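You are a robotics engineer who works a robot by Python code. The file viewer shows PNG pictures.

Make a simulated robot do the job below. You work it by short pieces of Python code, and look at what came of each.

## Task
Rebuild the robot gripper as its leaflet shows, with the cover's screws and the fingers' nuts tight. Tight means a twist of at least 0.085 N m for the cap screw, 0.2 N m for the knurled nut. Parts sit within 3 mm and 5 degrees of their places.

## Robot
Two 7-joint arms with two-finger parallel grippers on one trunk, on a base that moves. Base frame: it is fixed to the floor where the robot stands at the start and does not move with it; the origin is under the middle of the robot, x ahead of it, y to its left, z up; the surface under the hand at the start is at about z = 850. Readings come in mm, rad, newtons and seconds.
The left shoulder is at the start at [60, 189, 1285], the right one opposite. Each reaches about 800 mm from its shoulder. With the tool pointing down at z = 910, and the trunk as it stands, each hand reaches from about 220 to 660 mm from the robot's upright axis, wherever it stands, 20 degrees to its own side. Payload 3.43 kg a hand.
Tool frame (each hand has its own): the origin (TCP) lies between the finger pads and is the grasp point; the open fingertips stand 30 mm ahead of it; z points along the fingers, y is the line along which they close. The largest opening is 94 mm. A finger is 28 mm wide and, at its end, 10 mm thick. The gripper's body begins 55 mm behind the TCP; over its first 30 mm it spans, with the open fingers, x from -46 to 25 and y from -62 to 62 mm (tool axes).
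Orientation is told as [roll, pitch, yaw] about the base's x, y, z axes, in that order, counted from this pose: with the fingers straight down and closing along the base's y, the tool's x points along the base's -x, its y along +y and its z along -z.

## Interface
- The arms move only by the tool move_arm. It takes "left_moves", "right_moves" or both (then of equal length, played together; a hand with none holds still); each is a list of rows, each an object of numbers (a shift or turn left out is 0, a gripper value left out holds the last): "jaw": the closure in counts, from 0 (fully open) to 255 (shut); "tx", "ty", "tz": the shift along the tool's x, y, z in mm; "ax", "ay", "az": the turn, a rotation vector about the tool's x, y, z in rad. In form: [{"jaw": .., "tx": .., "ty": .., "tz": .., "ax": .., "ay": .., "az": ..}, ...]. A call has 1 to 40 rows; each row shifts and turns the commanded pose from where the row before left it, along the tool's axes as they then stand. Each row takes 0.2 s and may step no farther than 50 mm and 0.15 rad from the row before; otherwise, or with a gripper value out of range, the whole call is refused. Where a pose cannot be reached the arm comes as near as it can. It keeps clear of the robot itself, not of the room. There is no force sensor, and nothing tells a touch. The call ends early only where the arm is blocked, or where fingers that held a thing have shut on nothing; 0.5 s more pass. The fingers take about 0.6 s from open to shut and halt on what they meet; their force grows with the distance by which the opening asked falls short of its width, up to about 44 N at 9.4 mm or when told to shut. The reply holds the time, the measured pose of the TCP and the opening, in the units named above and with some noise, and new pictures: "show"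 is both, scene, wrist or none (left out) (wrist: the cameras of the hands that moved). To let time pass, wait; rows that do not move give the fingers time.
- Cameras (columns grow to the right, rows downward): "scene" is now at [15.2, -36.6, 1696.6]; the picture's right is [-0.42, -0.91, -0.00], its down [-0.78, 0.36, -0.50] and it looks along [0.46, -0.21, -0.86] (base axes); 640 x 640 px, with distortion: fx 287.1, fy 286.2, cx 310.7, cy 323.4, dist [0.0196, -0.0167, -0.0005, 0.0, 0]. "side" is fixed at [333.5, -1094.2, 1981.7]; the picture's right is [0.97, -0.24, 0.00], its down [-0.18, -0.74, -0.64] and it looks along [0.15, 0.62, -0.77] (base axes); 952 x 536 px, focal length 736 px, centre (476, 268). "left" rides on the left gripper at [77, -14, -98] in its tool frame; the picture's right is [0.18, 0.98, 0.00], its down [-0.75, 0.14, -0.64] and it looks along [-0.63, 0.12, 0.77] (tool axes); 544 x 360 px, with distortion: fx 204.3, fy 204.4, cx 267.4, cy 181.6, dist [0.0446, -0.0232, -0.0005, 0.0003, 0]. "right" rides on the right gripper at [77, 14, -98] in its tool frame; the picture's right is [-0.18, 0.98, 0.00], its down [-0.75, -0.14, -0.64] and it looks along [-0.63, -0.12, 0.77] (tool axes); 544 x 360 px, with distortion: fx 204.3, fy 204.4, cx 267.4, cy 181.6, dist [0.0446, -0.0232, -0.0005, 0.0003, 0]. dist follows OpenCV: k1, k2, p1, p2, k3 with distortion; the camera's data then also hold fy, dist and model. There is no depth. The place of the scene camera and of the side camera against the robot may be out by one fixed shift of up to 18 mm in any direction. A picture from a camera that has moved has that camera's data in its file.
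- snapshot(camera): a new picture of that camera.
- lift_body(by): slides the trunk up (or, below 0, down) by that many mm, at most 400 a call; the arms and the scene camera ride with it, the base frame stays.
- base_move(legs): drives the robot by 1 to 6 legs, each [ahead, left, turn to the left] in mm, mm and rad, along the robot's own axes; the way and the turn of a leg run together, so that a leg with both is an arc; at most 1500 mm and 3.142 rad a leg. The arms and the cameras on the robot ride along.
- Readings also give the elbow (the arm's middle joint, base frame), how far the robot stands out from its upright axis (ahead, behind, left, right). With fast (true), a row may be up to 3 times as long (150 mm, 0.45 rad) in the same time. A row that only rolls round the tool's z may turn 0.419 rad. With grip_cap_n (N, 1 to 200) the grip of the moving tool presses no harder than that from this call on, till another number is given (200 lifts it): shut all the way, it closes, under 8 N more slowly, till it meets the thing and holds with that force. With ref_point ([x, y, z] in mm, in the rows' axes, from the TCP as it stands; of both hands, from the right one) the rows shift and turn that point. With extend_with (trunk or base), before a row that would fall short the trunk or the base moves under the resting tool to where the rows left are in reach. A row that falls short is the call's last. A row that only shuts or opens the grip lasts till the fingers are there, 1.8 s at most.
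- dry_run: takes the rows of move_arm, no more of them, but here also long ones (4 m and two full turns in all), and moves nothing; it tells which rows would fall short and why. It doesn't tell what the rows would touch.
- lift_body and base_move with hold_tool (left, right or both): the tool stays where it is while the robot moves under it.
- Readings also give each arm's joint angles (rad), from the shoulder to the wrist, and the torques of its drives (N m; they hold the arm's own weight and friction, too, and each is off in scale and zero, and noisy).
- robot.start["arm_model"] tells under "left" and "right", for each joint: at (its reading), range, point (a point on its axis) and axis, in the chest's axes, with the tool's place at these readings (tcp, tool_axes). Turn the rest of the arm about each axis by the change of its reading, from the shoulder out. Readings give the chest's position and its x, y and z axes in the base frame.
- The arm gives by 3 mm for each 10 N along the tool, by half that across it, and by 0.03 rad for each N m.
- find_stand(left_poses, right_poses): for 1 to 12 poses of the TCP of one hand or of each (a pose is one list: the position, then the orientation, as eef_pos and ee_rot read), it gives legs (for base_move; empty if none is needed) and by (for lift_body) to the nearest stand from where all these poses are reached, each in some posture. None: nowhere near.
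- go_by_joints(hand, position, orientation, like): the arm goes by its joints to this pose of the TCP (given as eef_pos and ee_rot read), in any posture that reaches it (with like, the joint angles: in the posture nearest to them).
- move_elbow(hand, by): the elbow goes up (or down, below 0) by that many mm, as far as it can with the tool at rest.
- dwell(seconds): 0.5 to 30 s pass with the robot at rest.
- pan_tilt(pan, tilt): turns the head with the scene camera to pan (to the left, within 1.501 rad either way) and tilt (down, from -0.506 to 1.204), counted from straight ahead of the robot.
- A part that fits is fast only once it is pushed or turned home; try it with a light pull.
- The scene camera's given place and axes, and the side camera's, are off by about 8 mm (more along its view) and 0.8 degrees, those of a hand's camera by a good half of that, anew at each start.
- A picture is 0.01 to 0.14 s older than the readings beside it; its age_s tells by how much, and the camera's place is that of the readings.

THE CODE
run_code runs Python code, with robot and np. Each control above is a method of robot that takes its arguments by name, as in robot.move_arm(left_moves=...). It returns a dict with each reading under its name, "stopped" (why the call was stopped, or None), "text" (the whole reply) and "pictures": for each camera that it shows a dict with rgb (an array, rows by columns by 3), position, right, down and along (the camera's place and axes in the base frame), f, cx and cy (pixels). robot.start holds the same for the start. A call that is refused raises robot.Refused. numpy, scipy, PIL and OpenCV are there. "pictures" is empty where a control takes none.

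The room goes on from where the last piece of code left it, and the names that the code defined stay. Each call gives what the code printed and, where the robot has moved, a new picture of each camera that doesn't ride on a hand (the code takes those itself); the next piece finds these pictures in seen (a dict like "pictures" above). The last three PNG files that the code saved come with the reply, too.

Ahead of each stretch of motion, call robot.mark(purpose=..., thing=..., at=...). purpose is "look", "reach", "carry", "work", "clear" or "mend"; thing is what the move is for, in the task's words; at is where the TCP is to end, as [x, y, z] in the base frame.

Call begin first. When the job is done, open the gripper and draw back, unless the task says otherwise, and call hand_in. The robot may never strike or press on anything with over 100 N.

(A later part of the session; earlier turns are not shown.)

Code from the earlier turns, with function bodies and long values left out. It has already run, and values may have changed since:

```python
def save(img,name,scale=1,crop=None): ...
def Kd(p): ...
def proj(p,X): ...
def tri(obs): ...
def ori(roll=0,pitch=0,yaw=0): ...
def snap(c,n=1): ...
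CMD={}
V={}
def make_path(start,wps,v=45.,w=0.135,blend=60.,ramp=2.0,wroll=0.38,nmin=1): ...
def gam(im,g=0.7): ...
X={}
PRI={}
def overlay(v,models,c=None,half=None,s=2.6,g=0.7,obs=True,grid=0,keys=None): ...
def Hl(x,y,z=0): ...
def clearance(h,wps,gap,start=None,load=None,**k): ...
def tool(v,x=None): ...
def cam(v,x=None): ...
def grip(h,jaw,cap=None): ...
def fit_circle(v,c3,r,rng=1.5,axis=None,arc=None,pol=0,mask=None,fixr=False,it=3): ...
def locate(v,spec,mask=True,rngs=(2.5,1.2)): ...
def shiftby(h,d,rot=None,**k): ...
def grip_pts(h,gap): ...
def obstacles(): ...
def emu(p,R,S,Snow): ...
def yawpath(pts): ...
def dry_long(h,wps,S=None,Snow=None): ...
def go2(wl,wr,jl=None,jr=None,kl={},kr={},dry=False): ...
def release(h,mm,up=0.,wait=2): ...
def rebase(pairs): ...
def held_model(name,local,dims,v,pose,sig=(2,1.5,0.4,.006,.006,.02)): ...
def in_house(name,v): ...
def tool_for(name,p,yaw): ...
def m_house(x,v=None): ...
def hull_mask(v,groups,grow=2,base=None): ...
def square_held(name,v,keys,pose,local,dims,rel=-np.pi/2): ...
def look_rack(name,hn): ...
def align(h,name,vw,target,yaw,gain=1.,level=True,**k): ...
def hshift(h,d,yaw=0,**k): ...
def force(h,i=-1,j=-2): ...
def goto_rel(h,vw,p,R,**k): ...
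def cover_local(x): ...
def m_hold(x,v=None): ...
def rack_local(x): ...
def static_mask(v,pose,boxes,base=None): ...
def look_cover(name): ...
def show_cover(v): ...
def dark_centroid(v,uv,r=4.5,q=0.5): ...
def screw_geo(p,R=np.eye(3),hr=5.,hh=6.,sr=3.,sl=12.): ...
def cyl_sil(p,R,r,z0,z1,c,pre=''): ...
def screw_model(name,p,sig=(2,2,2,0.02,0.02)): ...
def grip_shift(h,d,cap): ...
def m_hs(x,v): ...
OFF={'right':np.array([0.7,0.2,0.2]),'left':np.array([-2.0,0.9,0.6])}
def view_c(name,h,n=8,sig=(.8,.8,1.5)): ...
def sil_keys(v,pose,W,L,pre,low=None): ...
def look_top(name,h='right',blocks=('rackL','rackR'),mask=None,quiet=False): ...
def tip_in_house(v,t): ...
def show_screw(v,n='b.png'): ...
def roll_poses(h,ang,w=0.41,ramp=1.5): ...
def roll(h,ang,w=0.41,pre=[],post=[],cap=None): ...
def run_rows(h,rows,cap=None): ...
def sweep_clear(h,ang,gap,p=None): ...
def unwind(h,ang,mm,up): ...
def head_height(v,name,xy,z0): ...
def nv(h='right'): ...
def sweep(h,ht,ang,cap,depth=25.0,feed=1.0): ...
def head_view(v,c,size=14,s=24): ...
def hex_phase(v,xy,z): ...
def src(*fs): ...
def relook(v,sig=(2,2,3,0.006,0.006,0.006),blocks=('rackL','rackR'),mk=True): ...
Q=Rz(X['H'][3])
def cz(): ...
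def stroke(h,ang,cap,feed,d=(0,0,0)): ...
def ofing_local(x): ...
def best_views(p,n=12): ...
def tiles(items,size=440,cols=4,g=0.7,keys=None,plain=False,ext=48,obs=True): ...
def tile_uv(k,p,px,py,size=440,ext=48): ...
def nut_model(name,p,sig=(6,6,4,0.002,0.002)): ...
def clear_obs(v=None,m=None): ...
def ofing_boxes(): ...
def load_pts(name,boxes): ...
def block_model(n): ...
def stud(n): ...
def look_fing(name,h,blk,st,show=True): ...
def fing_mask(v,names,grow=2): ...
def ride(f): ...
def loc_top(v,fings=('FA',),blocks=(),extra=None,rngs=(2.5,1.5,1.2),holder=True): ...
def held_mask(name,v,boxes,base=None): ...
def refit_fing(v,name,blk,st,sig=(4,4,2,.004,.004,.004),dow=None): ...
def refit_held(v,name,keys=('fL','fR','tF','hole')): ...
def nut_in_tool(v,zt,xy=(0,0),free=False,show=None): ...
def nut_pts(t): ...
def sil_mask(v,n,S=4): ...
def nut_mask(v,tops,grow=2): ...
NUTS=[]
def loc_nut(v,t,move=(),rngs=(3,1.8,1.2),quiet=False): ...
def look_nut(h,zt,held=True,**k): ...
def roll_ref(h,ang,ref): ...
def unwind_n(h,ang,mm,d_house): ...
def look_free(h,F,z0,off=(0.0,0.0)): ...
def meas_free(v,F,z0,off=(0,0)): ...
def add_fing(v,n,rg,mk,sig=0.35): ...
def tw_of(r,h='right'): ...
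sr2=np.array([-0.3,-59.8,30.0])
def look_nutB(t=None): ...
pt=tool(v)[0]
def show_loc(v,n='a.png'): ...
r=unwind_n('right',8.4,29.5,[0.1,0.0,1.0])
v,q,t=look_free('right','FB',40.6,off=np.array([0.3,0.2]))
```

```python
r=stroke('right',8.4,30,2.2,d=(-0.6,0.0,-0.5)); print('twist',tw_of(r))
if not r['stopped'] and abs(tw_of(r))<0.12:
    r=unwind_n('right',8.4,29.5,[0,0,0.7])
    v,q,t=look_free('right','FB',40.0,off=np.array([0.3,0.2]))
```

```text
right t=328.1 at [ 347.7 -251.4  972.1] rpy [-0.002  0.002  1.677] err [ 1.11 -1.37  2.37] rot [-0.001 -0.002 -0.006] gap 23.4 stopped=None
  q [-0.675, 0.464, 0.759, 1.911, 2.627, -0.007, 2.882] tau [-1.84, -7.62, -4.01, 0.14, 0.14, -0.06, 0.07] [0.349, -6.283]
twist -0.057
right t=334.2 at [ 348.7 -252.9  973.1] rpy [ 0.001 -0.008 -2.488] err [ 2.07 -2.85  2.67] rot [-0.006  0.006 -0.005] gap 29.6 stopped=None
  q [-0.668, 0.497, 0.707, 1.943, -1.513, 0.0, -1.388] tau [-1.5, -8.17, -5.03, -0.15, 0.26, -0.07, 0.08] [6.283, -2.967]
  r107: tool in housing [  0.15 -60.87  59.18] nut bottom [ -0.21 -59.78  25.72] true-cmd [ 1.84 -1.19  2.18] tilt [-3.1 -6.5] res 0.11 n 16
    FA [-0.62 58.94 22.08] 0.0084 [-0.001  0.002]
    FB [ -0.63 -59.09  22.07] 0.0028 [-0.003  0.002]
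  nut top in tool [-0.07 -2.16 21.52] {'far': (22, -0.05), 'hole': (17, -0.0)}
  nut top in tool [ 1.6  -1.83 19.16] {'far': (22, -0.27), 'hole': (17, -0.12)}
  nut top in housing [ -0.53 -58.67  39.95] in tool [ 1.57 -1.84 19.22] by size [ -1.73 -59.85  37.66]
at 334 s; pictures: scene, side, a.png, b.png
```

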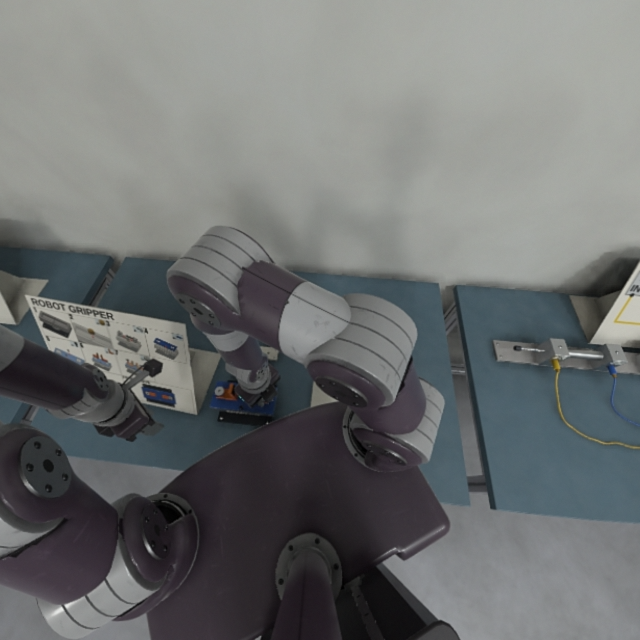

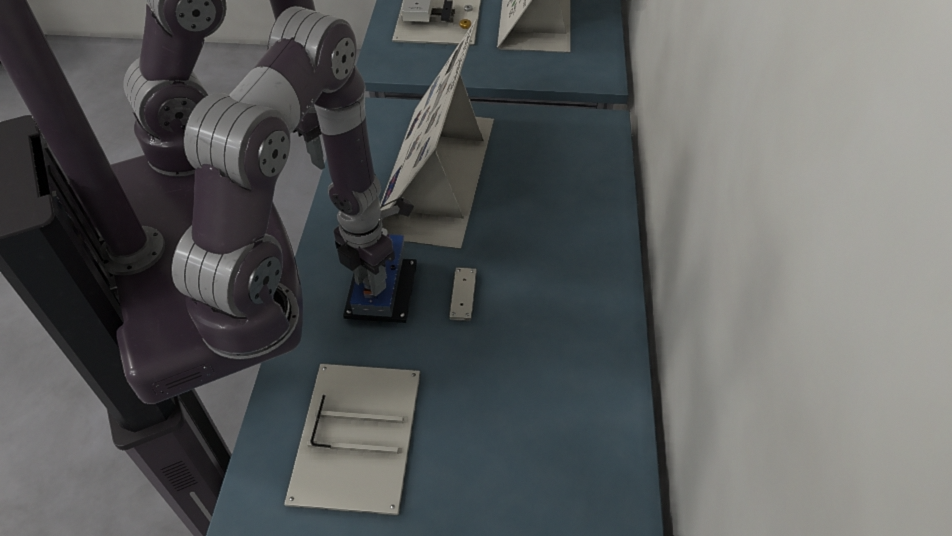

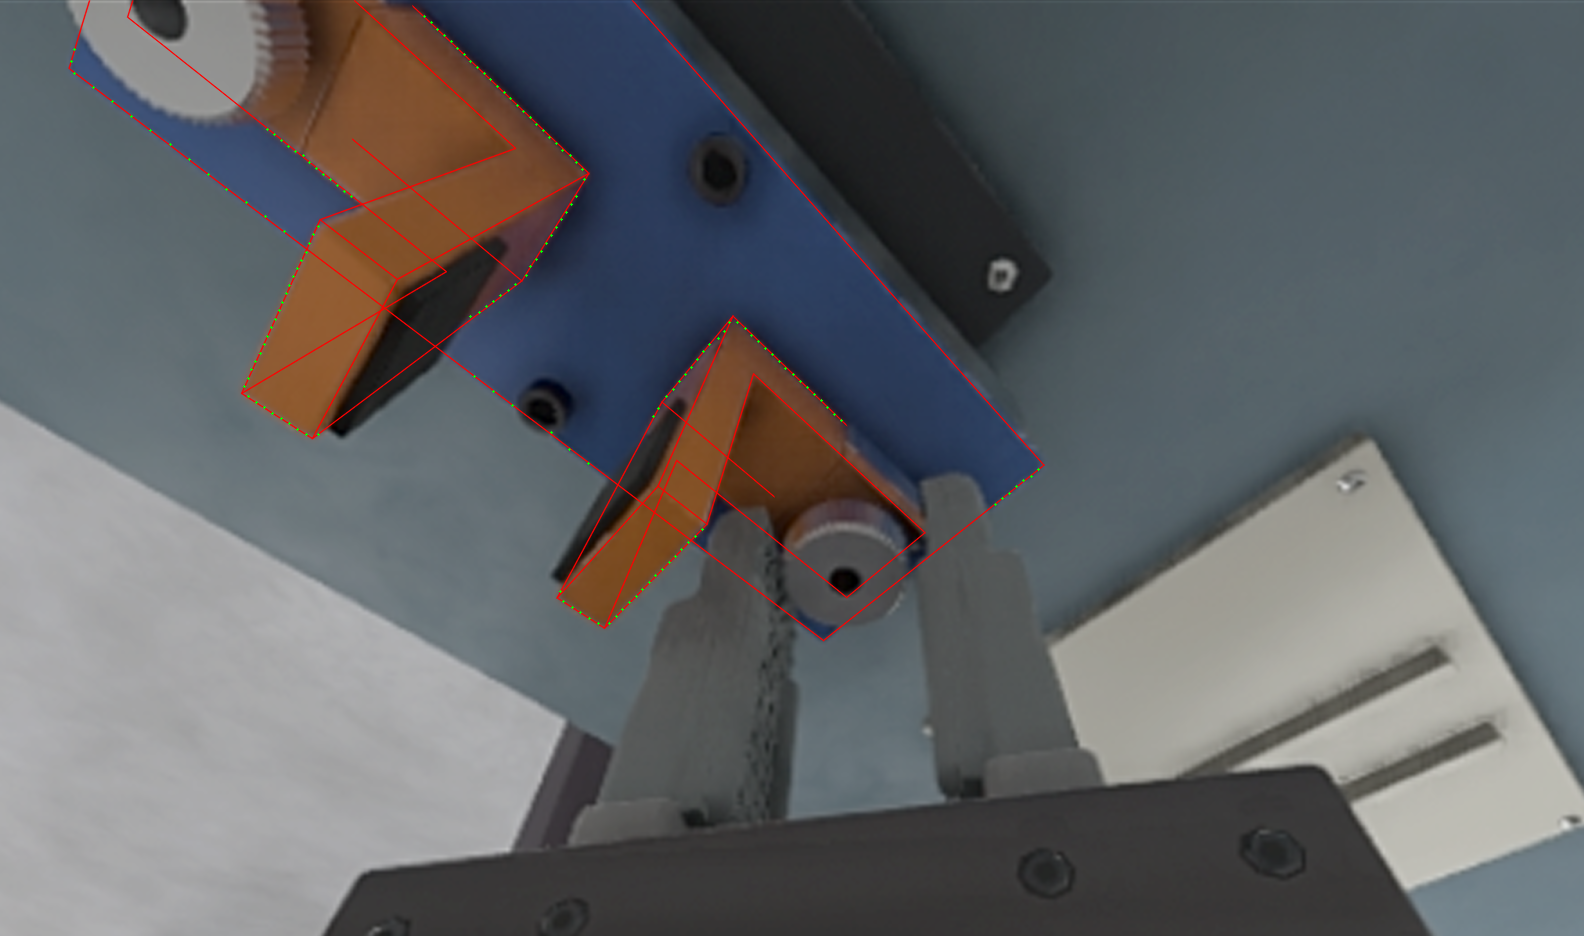

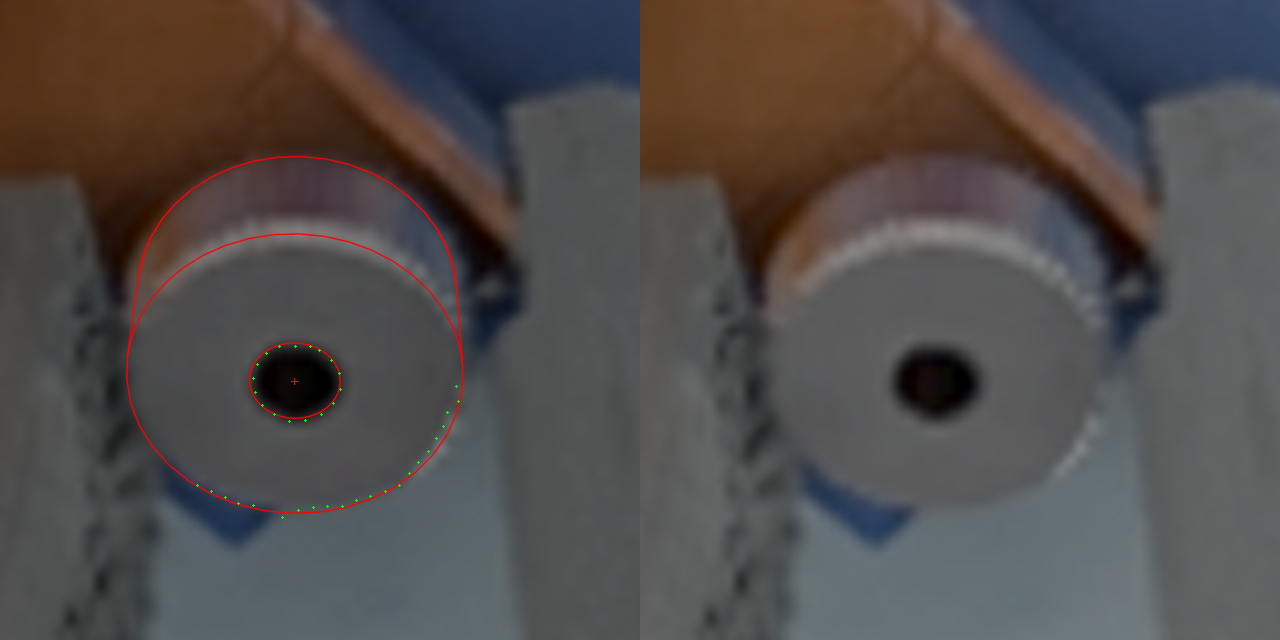

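```python
r=stroke('right',7.8,30,1.4,d=(0.9,-1.0,0)); print('twist',tw_of(r))
if not r['stopped'] and tw_of(r)<0.25:
    r=roll('right',0.7 if tw_of(r)<0.1 else 0.3); print('twist',tw_of(r))
```

```text
right t=339.4 at [ 347.5 -250.6  969.4] rpy [ 0.001 -0.002  2.276] err [ 0.78 -1.94  0.42] rot [ 0.001  0.002 -0.007] gap 23.4 stopped=None
  q [-0.675, 0.485, 0.74, 1.918, 2.367, 0.002, 2.539] tau [-1.73, -8.23, -5.27, 0.26, 0.27, 0.01, 0.11] [0.873, -6.283]
twist 0.005
right t=340.4 at [ 346.9 -251.   972. ] rpy [ 0.001 -0.001  1.582] err [ 0.12 -2.28  2.93] rot [ 0.001  0.001 -0.001] gap 23.5 stopped=None
  q [-0.674, 0.489, 0.735, 1.922, 2.716, 0.003, 2.883] tau [-1.95, -8.37, -5.42, -0.17, 0.39, 0.02, 0.25] [0.175, -6.283]
twist 0.14
at 340 s; pictures: scene, side
```

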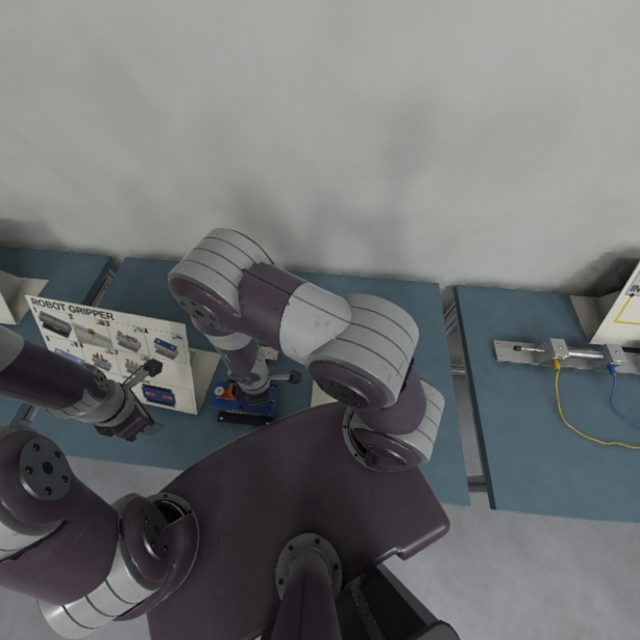

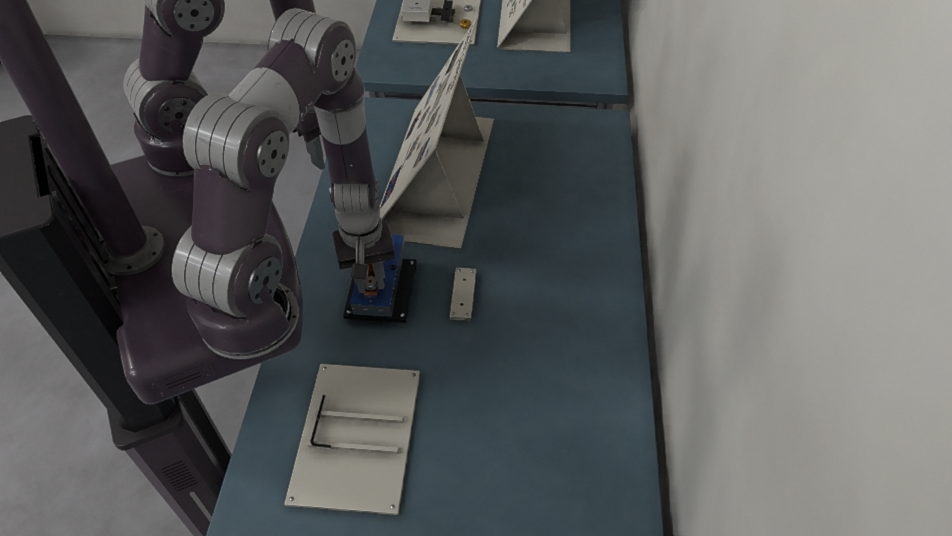

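```python
r=unwind_n('right',4.8,29.5,[0,0,0.2])
v,q,t=look_free('right','FB',38.5,off=np.array([0.3,0.2]))
if not r['stopped'] and np.abs(t[:2]).max()<2.0:
    r=run_rows('right',[{'tx':float(0.4*t[0]),'ty':float(0.4*t[1])},{'jaw':255},{'az':0.14},{'az':0.14},{'az':0.08}],cap=40); print('twist',tw_of(r))
    if not r['stopped'] and tw_of(r)<0.36:
        r=run_rows('right',[{'az':0.08},{'az':0.07}]); print('twist',tw_of(r))
```

```text
right t=344.0 at [ 349.8 -250.3  970.7] rpy [-0.005  0.002  0.102] err [ 3.09 -1.63  1.42] rot [-0.005  0.001  0.002] gap 29.4 stopped=None
  q [-0.675, 0.51, 0.7, 1.941, 0.332, -0.005, 0.466] tau [-1.8, -7.52, -5.24, 0.29, 0.34, -0.04, 0.13] [5.061, -6.283]
  r108: tool in housing [  0.42 -59.17  57.62] nut bottom [ -0.18 -59.11  23.69] true-cmd [ 2.43 -0.79  1.82] tilt [ 0.4 -4.7] res 0.18 n 12
    FA [-0.7  59.21 22.09] 0.0133 [-0.    -0.001]
    FB [ -0.35 -60.23  22.12] 0.0037 [-0.    -0.001]
  nut top in tool [-0.3  -0.49 20.7 ] {'far': (27, -0.11), 'hole': (17, 0.09)}
  nut top in tool [ 0.85 -0.3  19.12] {'far': (26, -0.18), 'hole': (17, 0.01)}
  nut top in housing [ -0.09 -59.84  38.3 ] in tool [ 0.71 -0.32 19.33] by size [  0.9  -59.59  36.92]
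right t=345.7 at [ 347.4 -250.6  971. ] rpy [-0.004 -0.001 -0.251] err [ 0.9  -1.73  1.77] rot [-0.004  0.001  0.009] gap 23.4 stopped=None
  q [-0.677, 0.497, 0.719, 1.932, 0.511, -0.003, 0.644] tau [-1.51, -6.96, -4.64, 0.16, 0.73, 0.12, 0.43] [4.712, -6.283]
twist 0.36
at 346 s; pictures: scene, side, a.png, b.png
```

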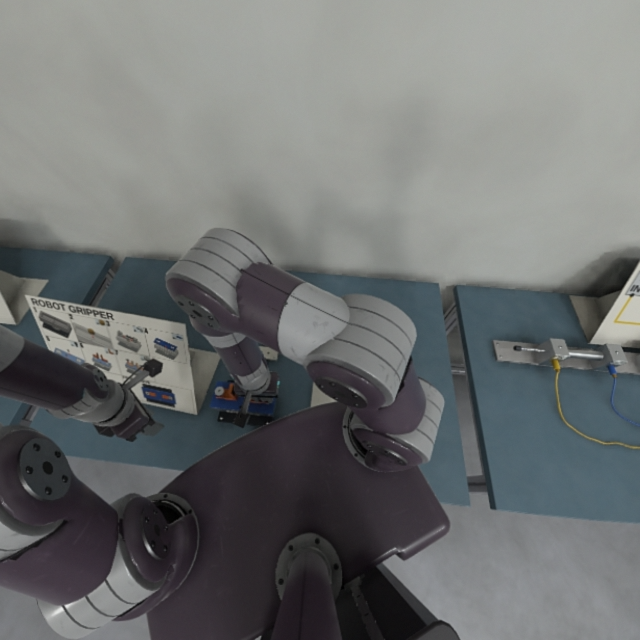

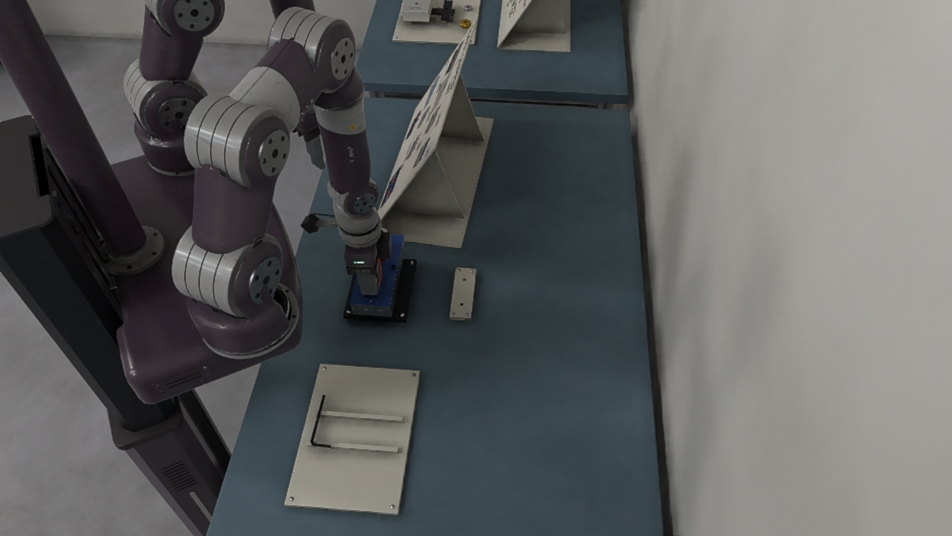

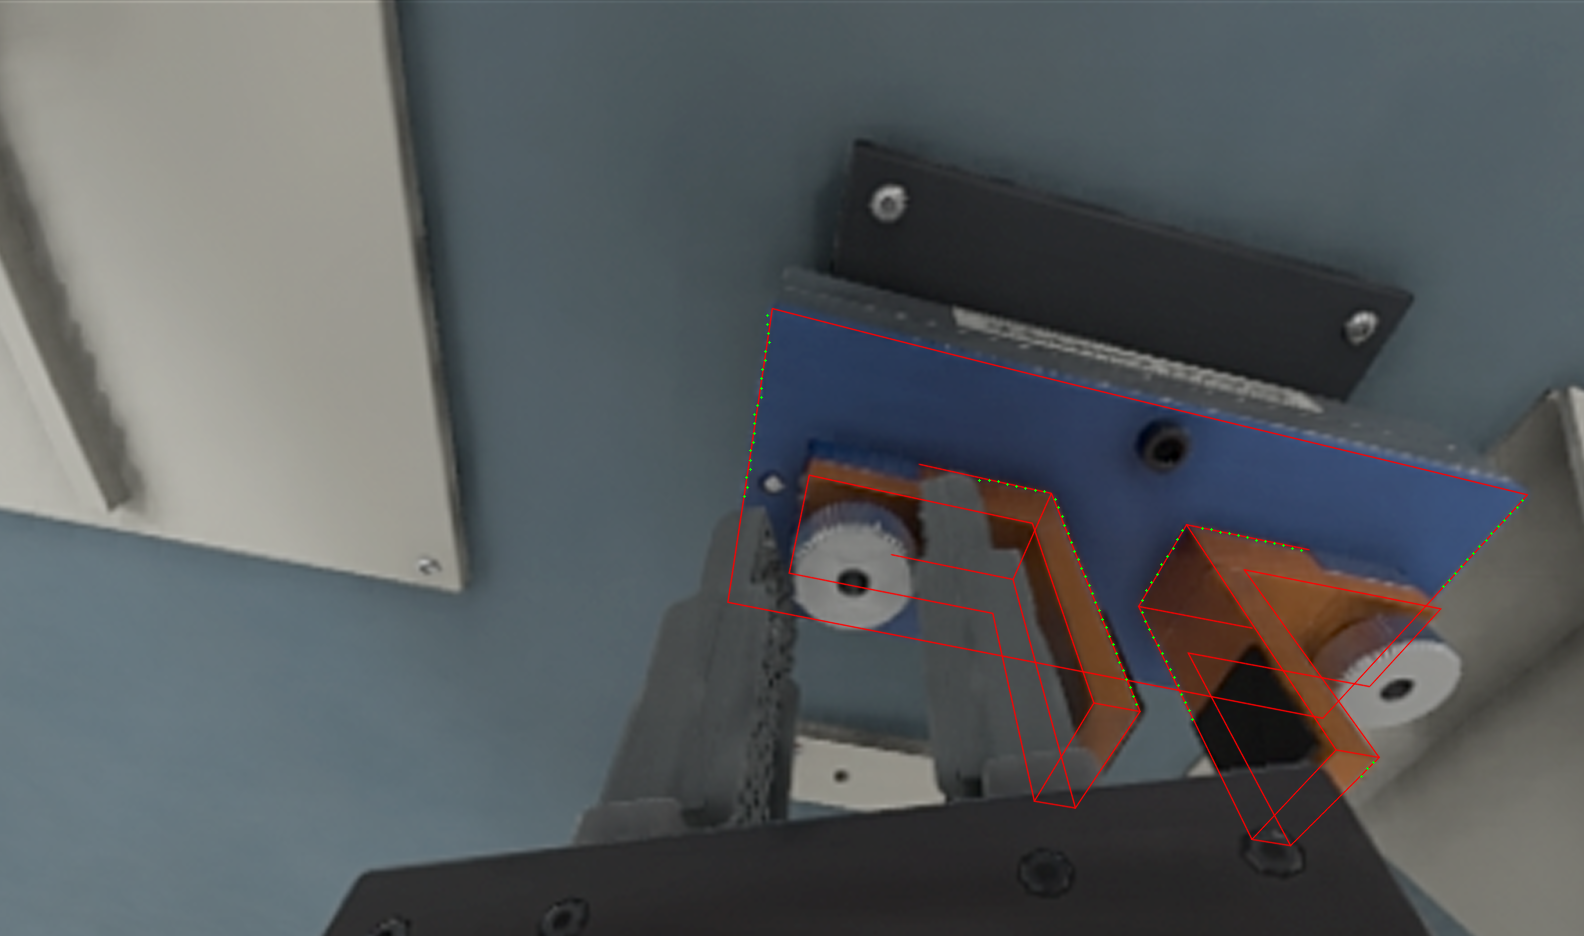

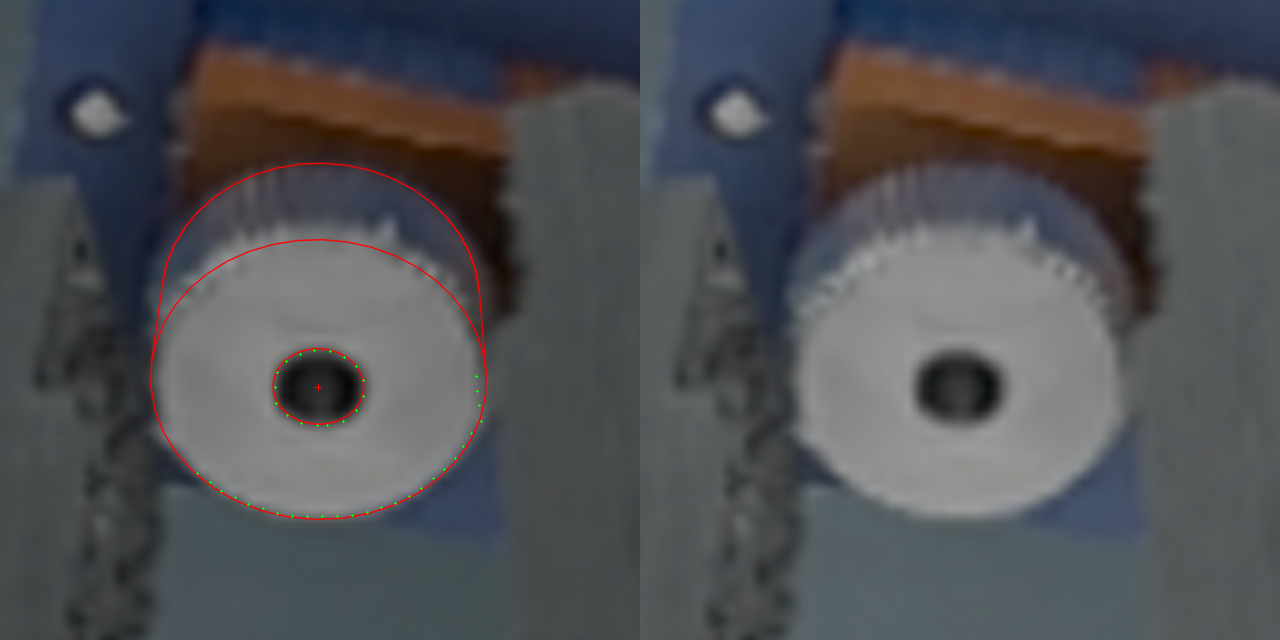

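```python
pr,Rr=CMD['right']; pl,Rl=CMD['left']; o=np.array([1.5,-1.3,1.8])
wr=[(pr+[0,0,62],Rr,20),([335,-290,1090],Rr,25)]; wl=[(pl,Rl)]
kr=dict(blend=12); res=go2(wl,wr,kr=kr,dry=True); n=res[0]
cl=clearance('right',[(np.array(w[0])+o,)+tuple(w[1:]) for w in wr],30,start=(pr+o,Rr),**kr); print(res,cl); print(clearance('left',[(pl+[0,0,1],Rl)],94))
zs=[p[0][2] for p in make_path(CMD['right'],wr,nmin=n,**kr)]; i_open=min(i for i,z in enumerate(zs) if z>1055); print(np.round(zs),i_open)
if res[1]=='every row is in reach' and cl['fingBu']>1.5:
    robot.mark(purpose='clear',thing='second knurled nut',at=[335.,-290.,1090.])
    release('right',29.5,0,wait=1)
    r=go2(wl,wr,jl={i_open:0},jr={i_open:0},kr=kr)
    OFF['right']=o; NUTS.append(Hl(-0.3,-59.8,37.3))
    v=view_c(nv('right'),'right',sig=(2,2,1.5))
    save(gam(V[v]['rgb'],0.7),'a.png',3)
```

```text
(8, 'every row is in reach') {'housing': 29.3, 'tray': 127.5, 'leaflet': 131.5, 'table': 92.8, 'leafback': 210.0, 'wall': 451.3, 'cover': 23.7, 'studL': 90.9, 'blockL': 83.4, 'studR': 11.6, 'blockR': 15.3, 'fingAu': 42.9, 'fingAf': 50.7, 'fingBu': 5.3, 'fingBf': 7.4}
{'housing': 158.0, 'tray': 336.7, 'leaflet': 109.4, 'table': 195.3, 'leafback': 156.4, 'wall': 503.5, 'cover': 153.2, 'studL': 160.2, 'blockL': 163.4, 'studR': 220.9, 'blockR': 218.4, 'fingAu': 146.2, 'fingAf': 158.3, 'fingBu': 168.9, 'fingBf': 194.7}
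[ 976.  992. 1011. 1029. 1048. 1067. 1083. 1090.] 5
right t=346.4 at [ 348.6 -250.   970.6] rpy [-0.007 -0.002 -0.259] err [ 2.15 -1.19  1.38] rot [-0.007  0.     0.001] gap 29.4 stopped=None
left t=349.2 at [ 311.3  -18.2 1074.8] rpy [ 0.005 -0.003  2.16 ] err [-3.69  1.79 -0.21] rot [-0.     0.006  0.   ] gap 94.3 stopped=None
right t=349.2 at [ 336.  -290.6 1092.1] rpy [-0.001 -0.    -0.26 ] err [ 1.03 -0.62  2.15] rot [-0.001 -0.     0.   ] gap 94.2 stopped=None
at 349 s; pictures: scene, side, a.png
```

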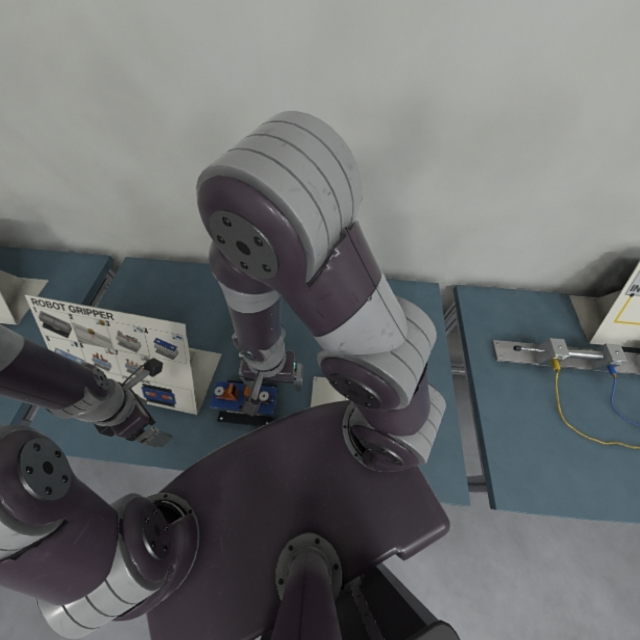

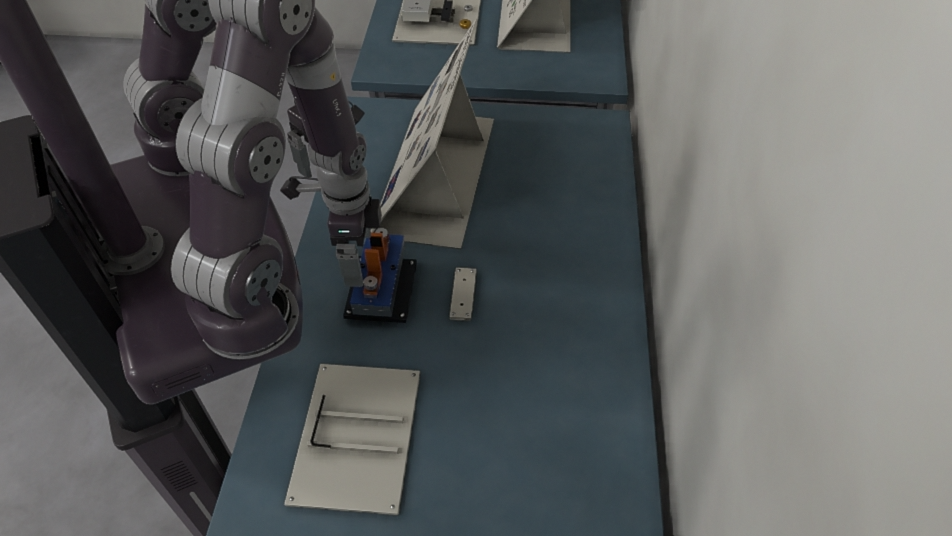

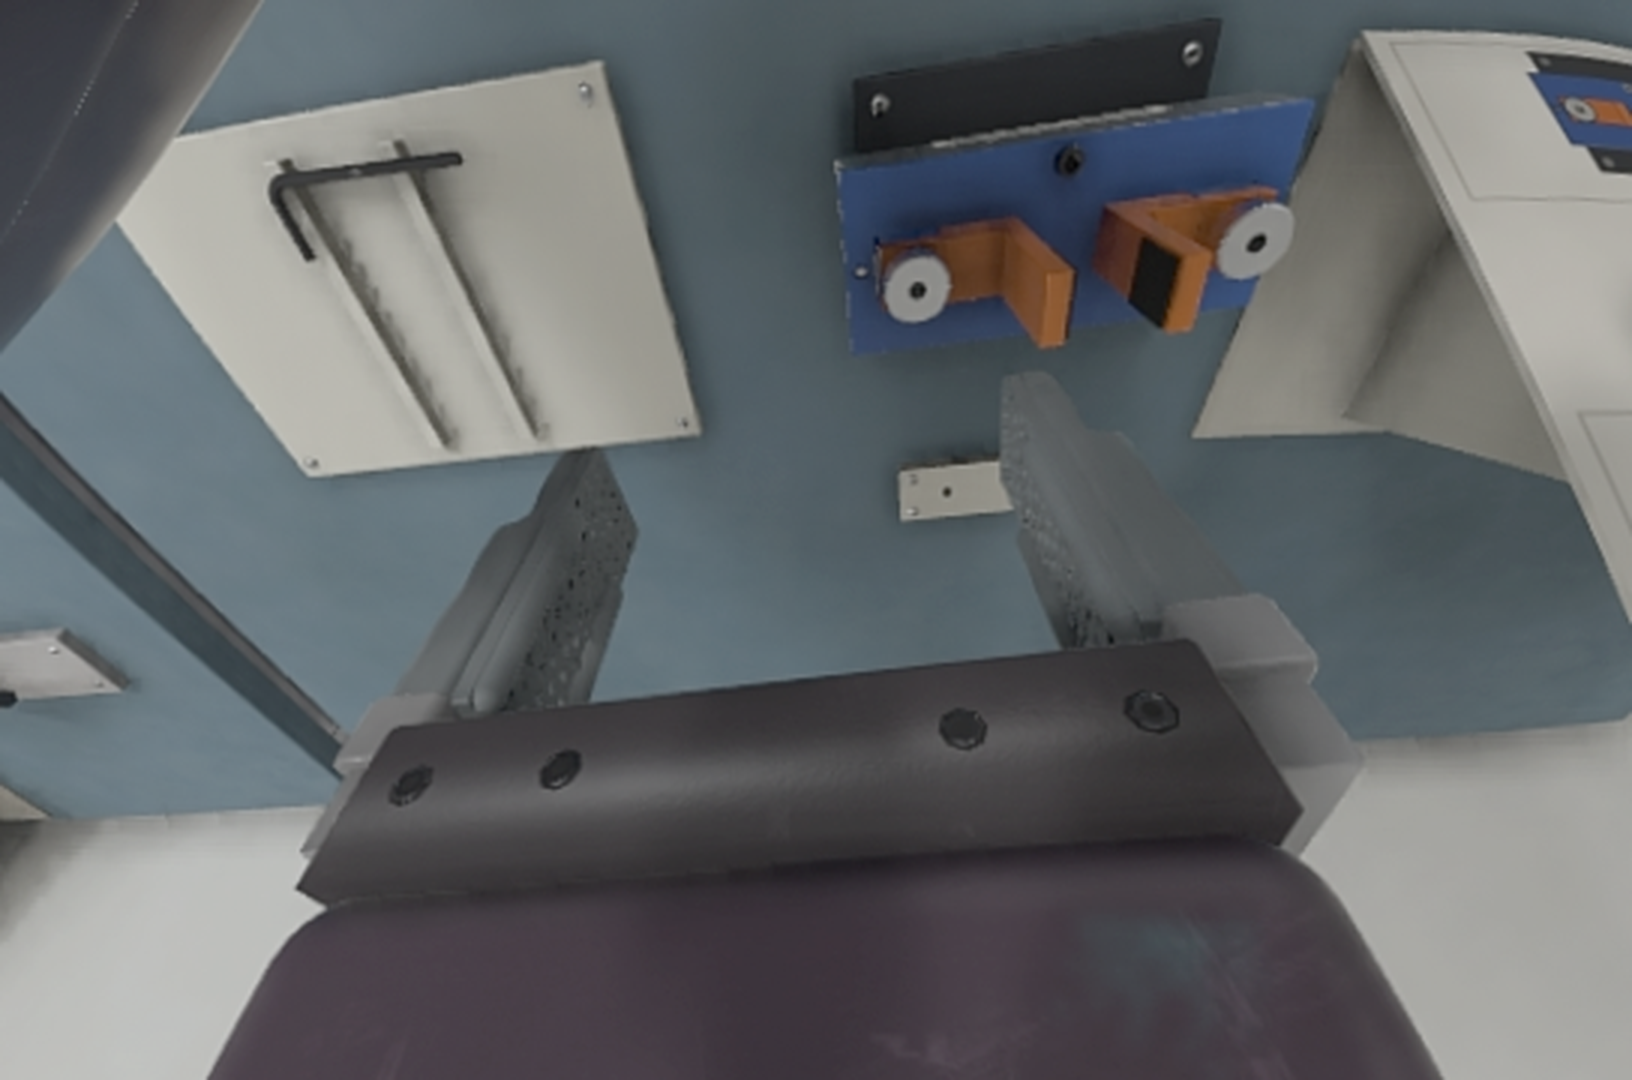

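```python
clear_obs(m='FA'); clear_obs(m='FB')
for n in('FA','FB'): PRI[n]=(np.r_[X[n][:2],X['H'][2]+22.1,X[n][3],0,0],np.array([2,2,0.4,0.05,0.01,0.01]))
loc_nut(v,[0,0,19],rngs=(3,2)); loc_nut(v,[0,0,19],move=('FA','FB'),rngs=(2,1.2))
im1=overlay(v,['coverOn','FA','FB'],(358,75),(100,65),6,keys=['oN','oF','oL','oR','fB','fL','fR','t'],obs=False)
for nm,x in(('far',29),('near',-29)):
    ob=[]
    for k in (['l70','l72','l97','l98','r102','r106','r107'] if nm=='far' else ['l70','l72','l98','r102','r106','r107','r108']):
        if k=='l97' or k not in V: continue
        c=cam(k); p=Hl(x,0,10.5); s0=Kd(c)[0][0,0]/((p-c['position'])@c['along']); ob.append((c,dark_centroid(k,proj(c,p),3.6*s0)))
    P_,e=tri(ob); print(nm,'screw socket',(Q.T@(P_-X['H'][:3])).round(2),e)
V['sdE']=snap('side',6)
a=V['side0']['rgb']; b=V['sdE']['rgb']
save(im1,'a.png'); save(np.hstack([a[0:536,250:700],b[0:536,250:700]]),'b.png',2)
save(np.hstack([overlay(k,['leaf'],(430,130),(110,130),3.5) for k in('side0','sdE')]),'c.png')
```

```text
r109: tool in housing [   0.8  -102.14  179.05] nut bottom [   0.81 -102.17  145.05] true-cmd [ 1.16 -0.84  2.49] tilt [ 0.1 -0.9] res 0.24 n 13
  r109: tool in housing [   0.77 -101.7   178.4 ] nut bottom [   0.79 -101.73  144.4 ] true-cmd [ 1.13 -0.4   1.83] tilt [ 0.4 -0.9] res 0.20 n 13
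    FA [-0.36 59.07 22.08] -0.0012 [-0.003 -0.003]
    FB [ -0.36 -59.99  22.09] 0.0123 [-0.001  0.001]
far screw socket [29.01  0.19 11.01] [array([ 0. , -0.2]), array([-0.3,  0.3]), array([-0.5,  1. ]), array([-0.4, -0.6]), array([0.9, 0.7]), array([-0.1, -0.2])]
near screw socket [-29.2    0.19  11.01] [array([-0.4, -0.4]), array([0.2, 0.4]), array([ 0.6, -0. ]), array([-0.1, -0.2]), array([-0.1, -0.1]), array([0.2, 0. ]), array([-0.2,  0.1])]
at 349 s; pictures: a.png, b.png, c.png
```

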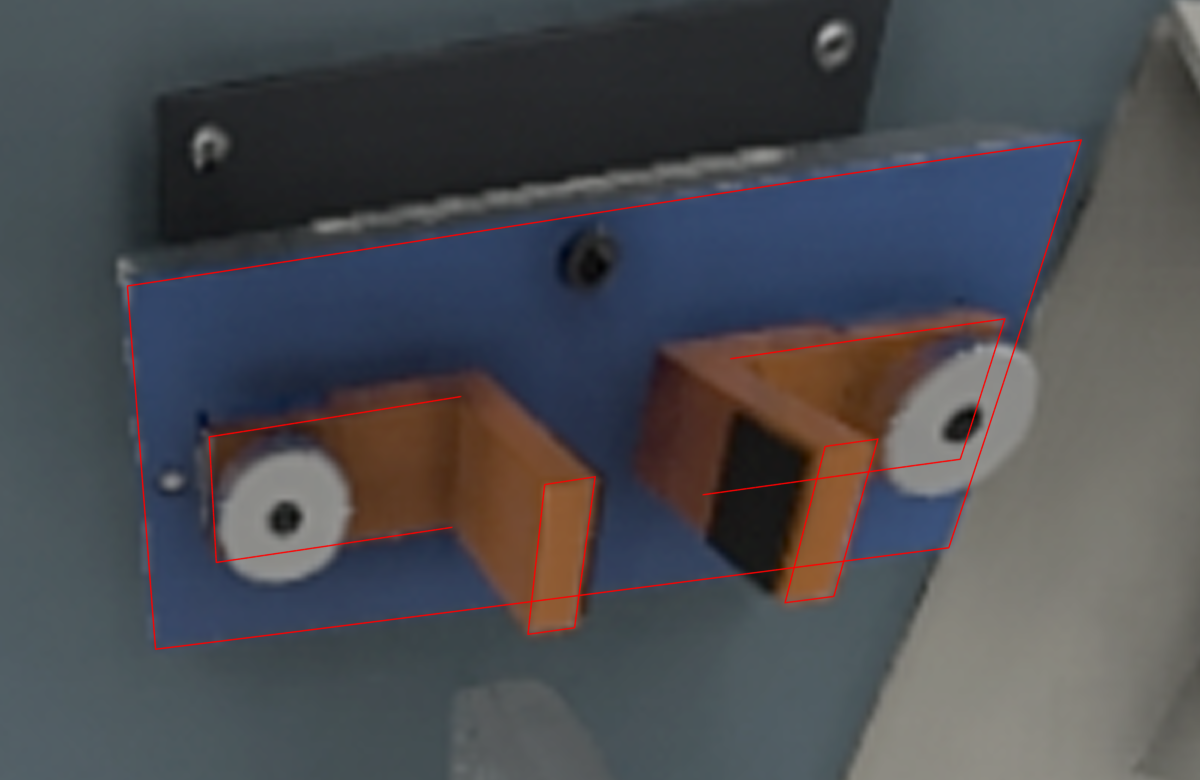

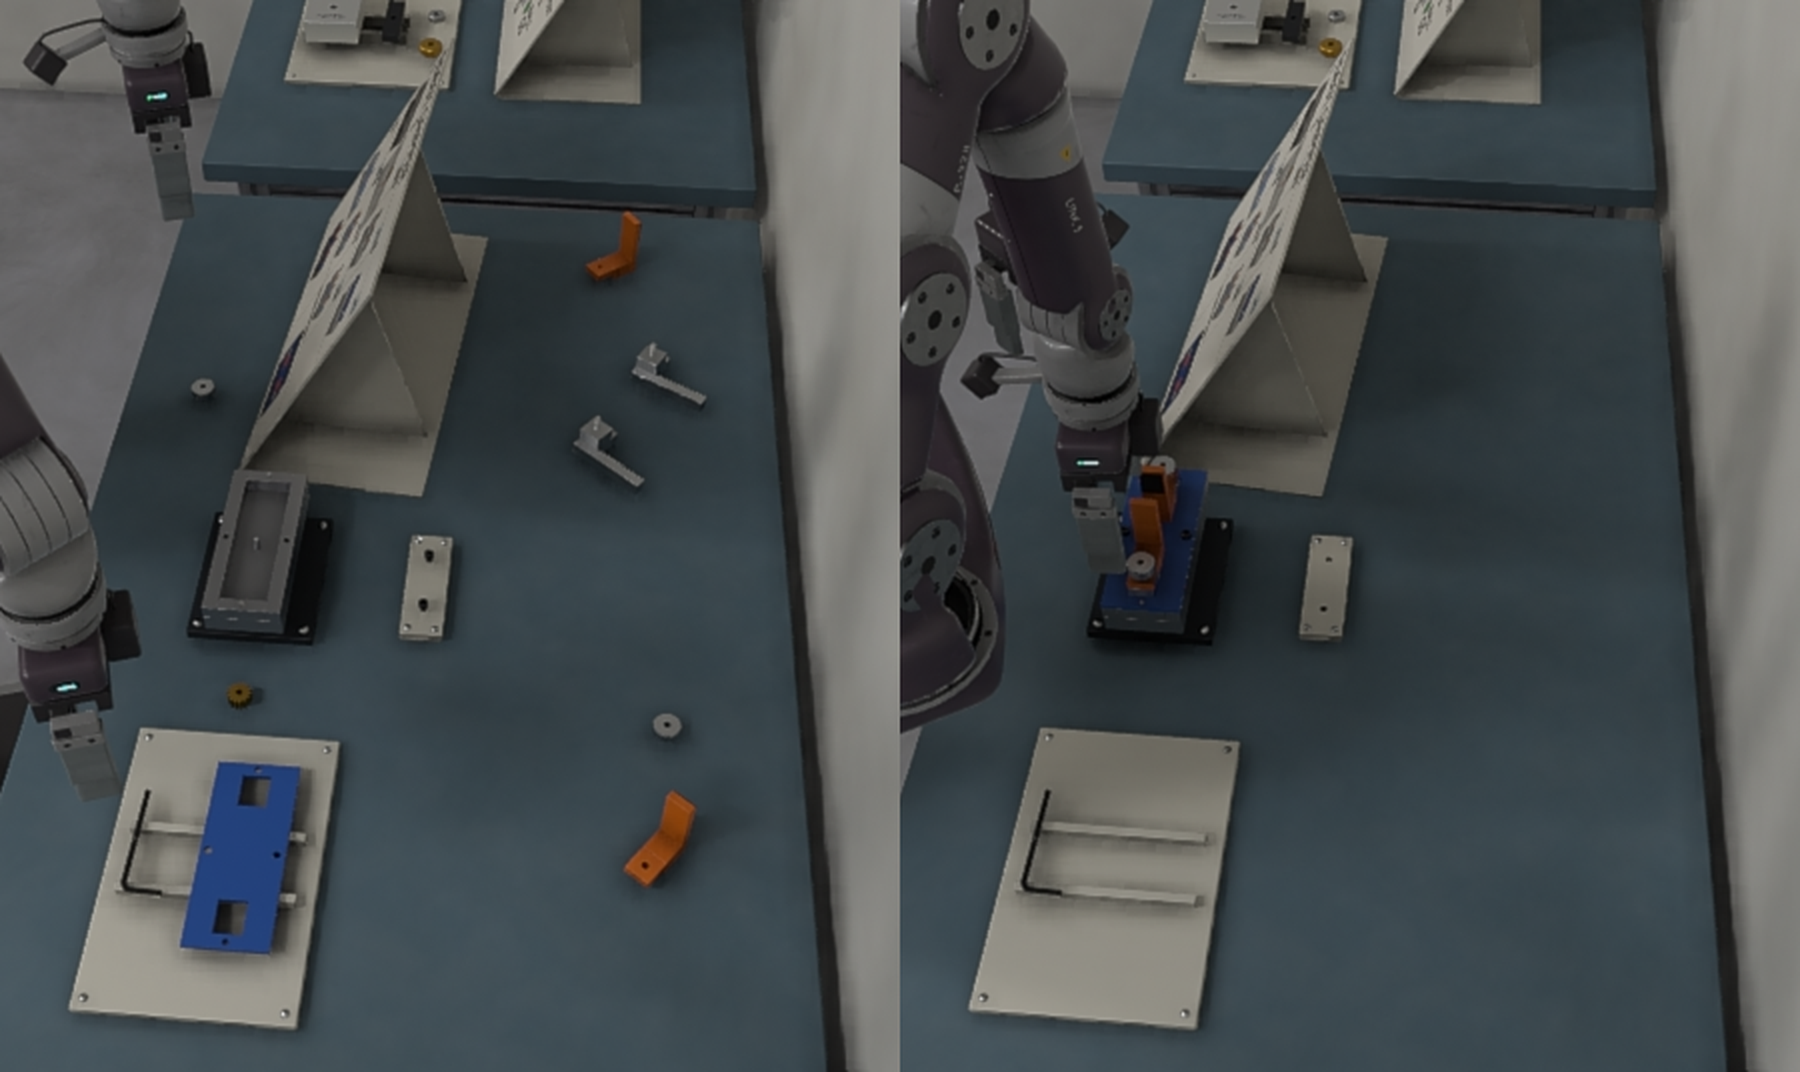

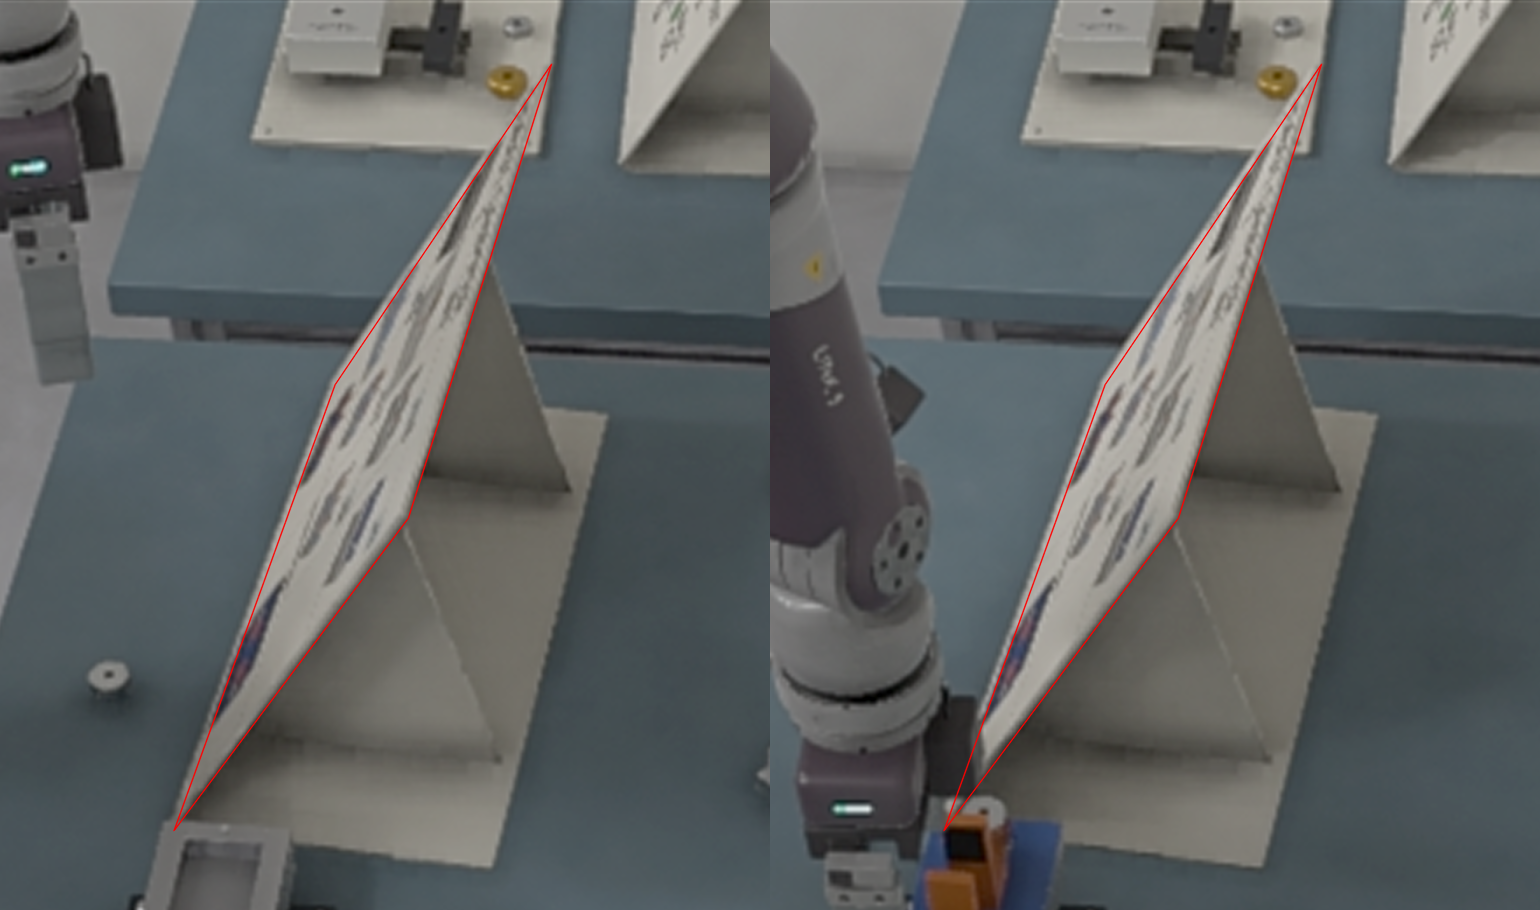

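```python
from PIL import Image
for c in ["scene","side","right"]:
    r = robot.snapshot(camera=c)
    p = r["pictures"][c]
    im = Image.fromarray(np.asarray(p["rgb"]).astype(np.uint8))
    if c=="scene":
        im = im.crop((180,200,460,420)).resize((1120,880), Image.LANCZOS)
    elif c=="right":
        im = im.resize((1088,720), Image.LANCZOS)
    im.save(f"final_{c}.png")
print(r["text"][:1200])
```

```text
taken
at 349 s; pictures: final_scene.png, final_side.png, final_right.png
```

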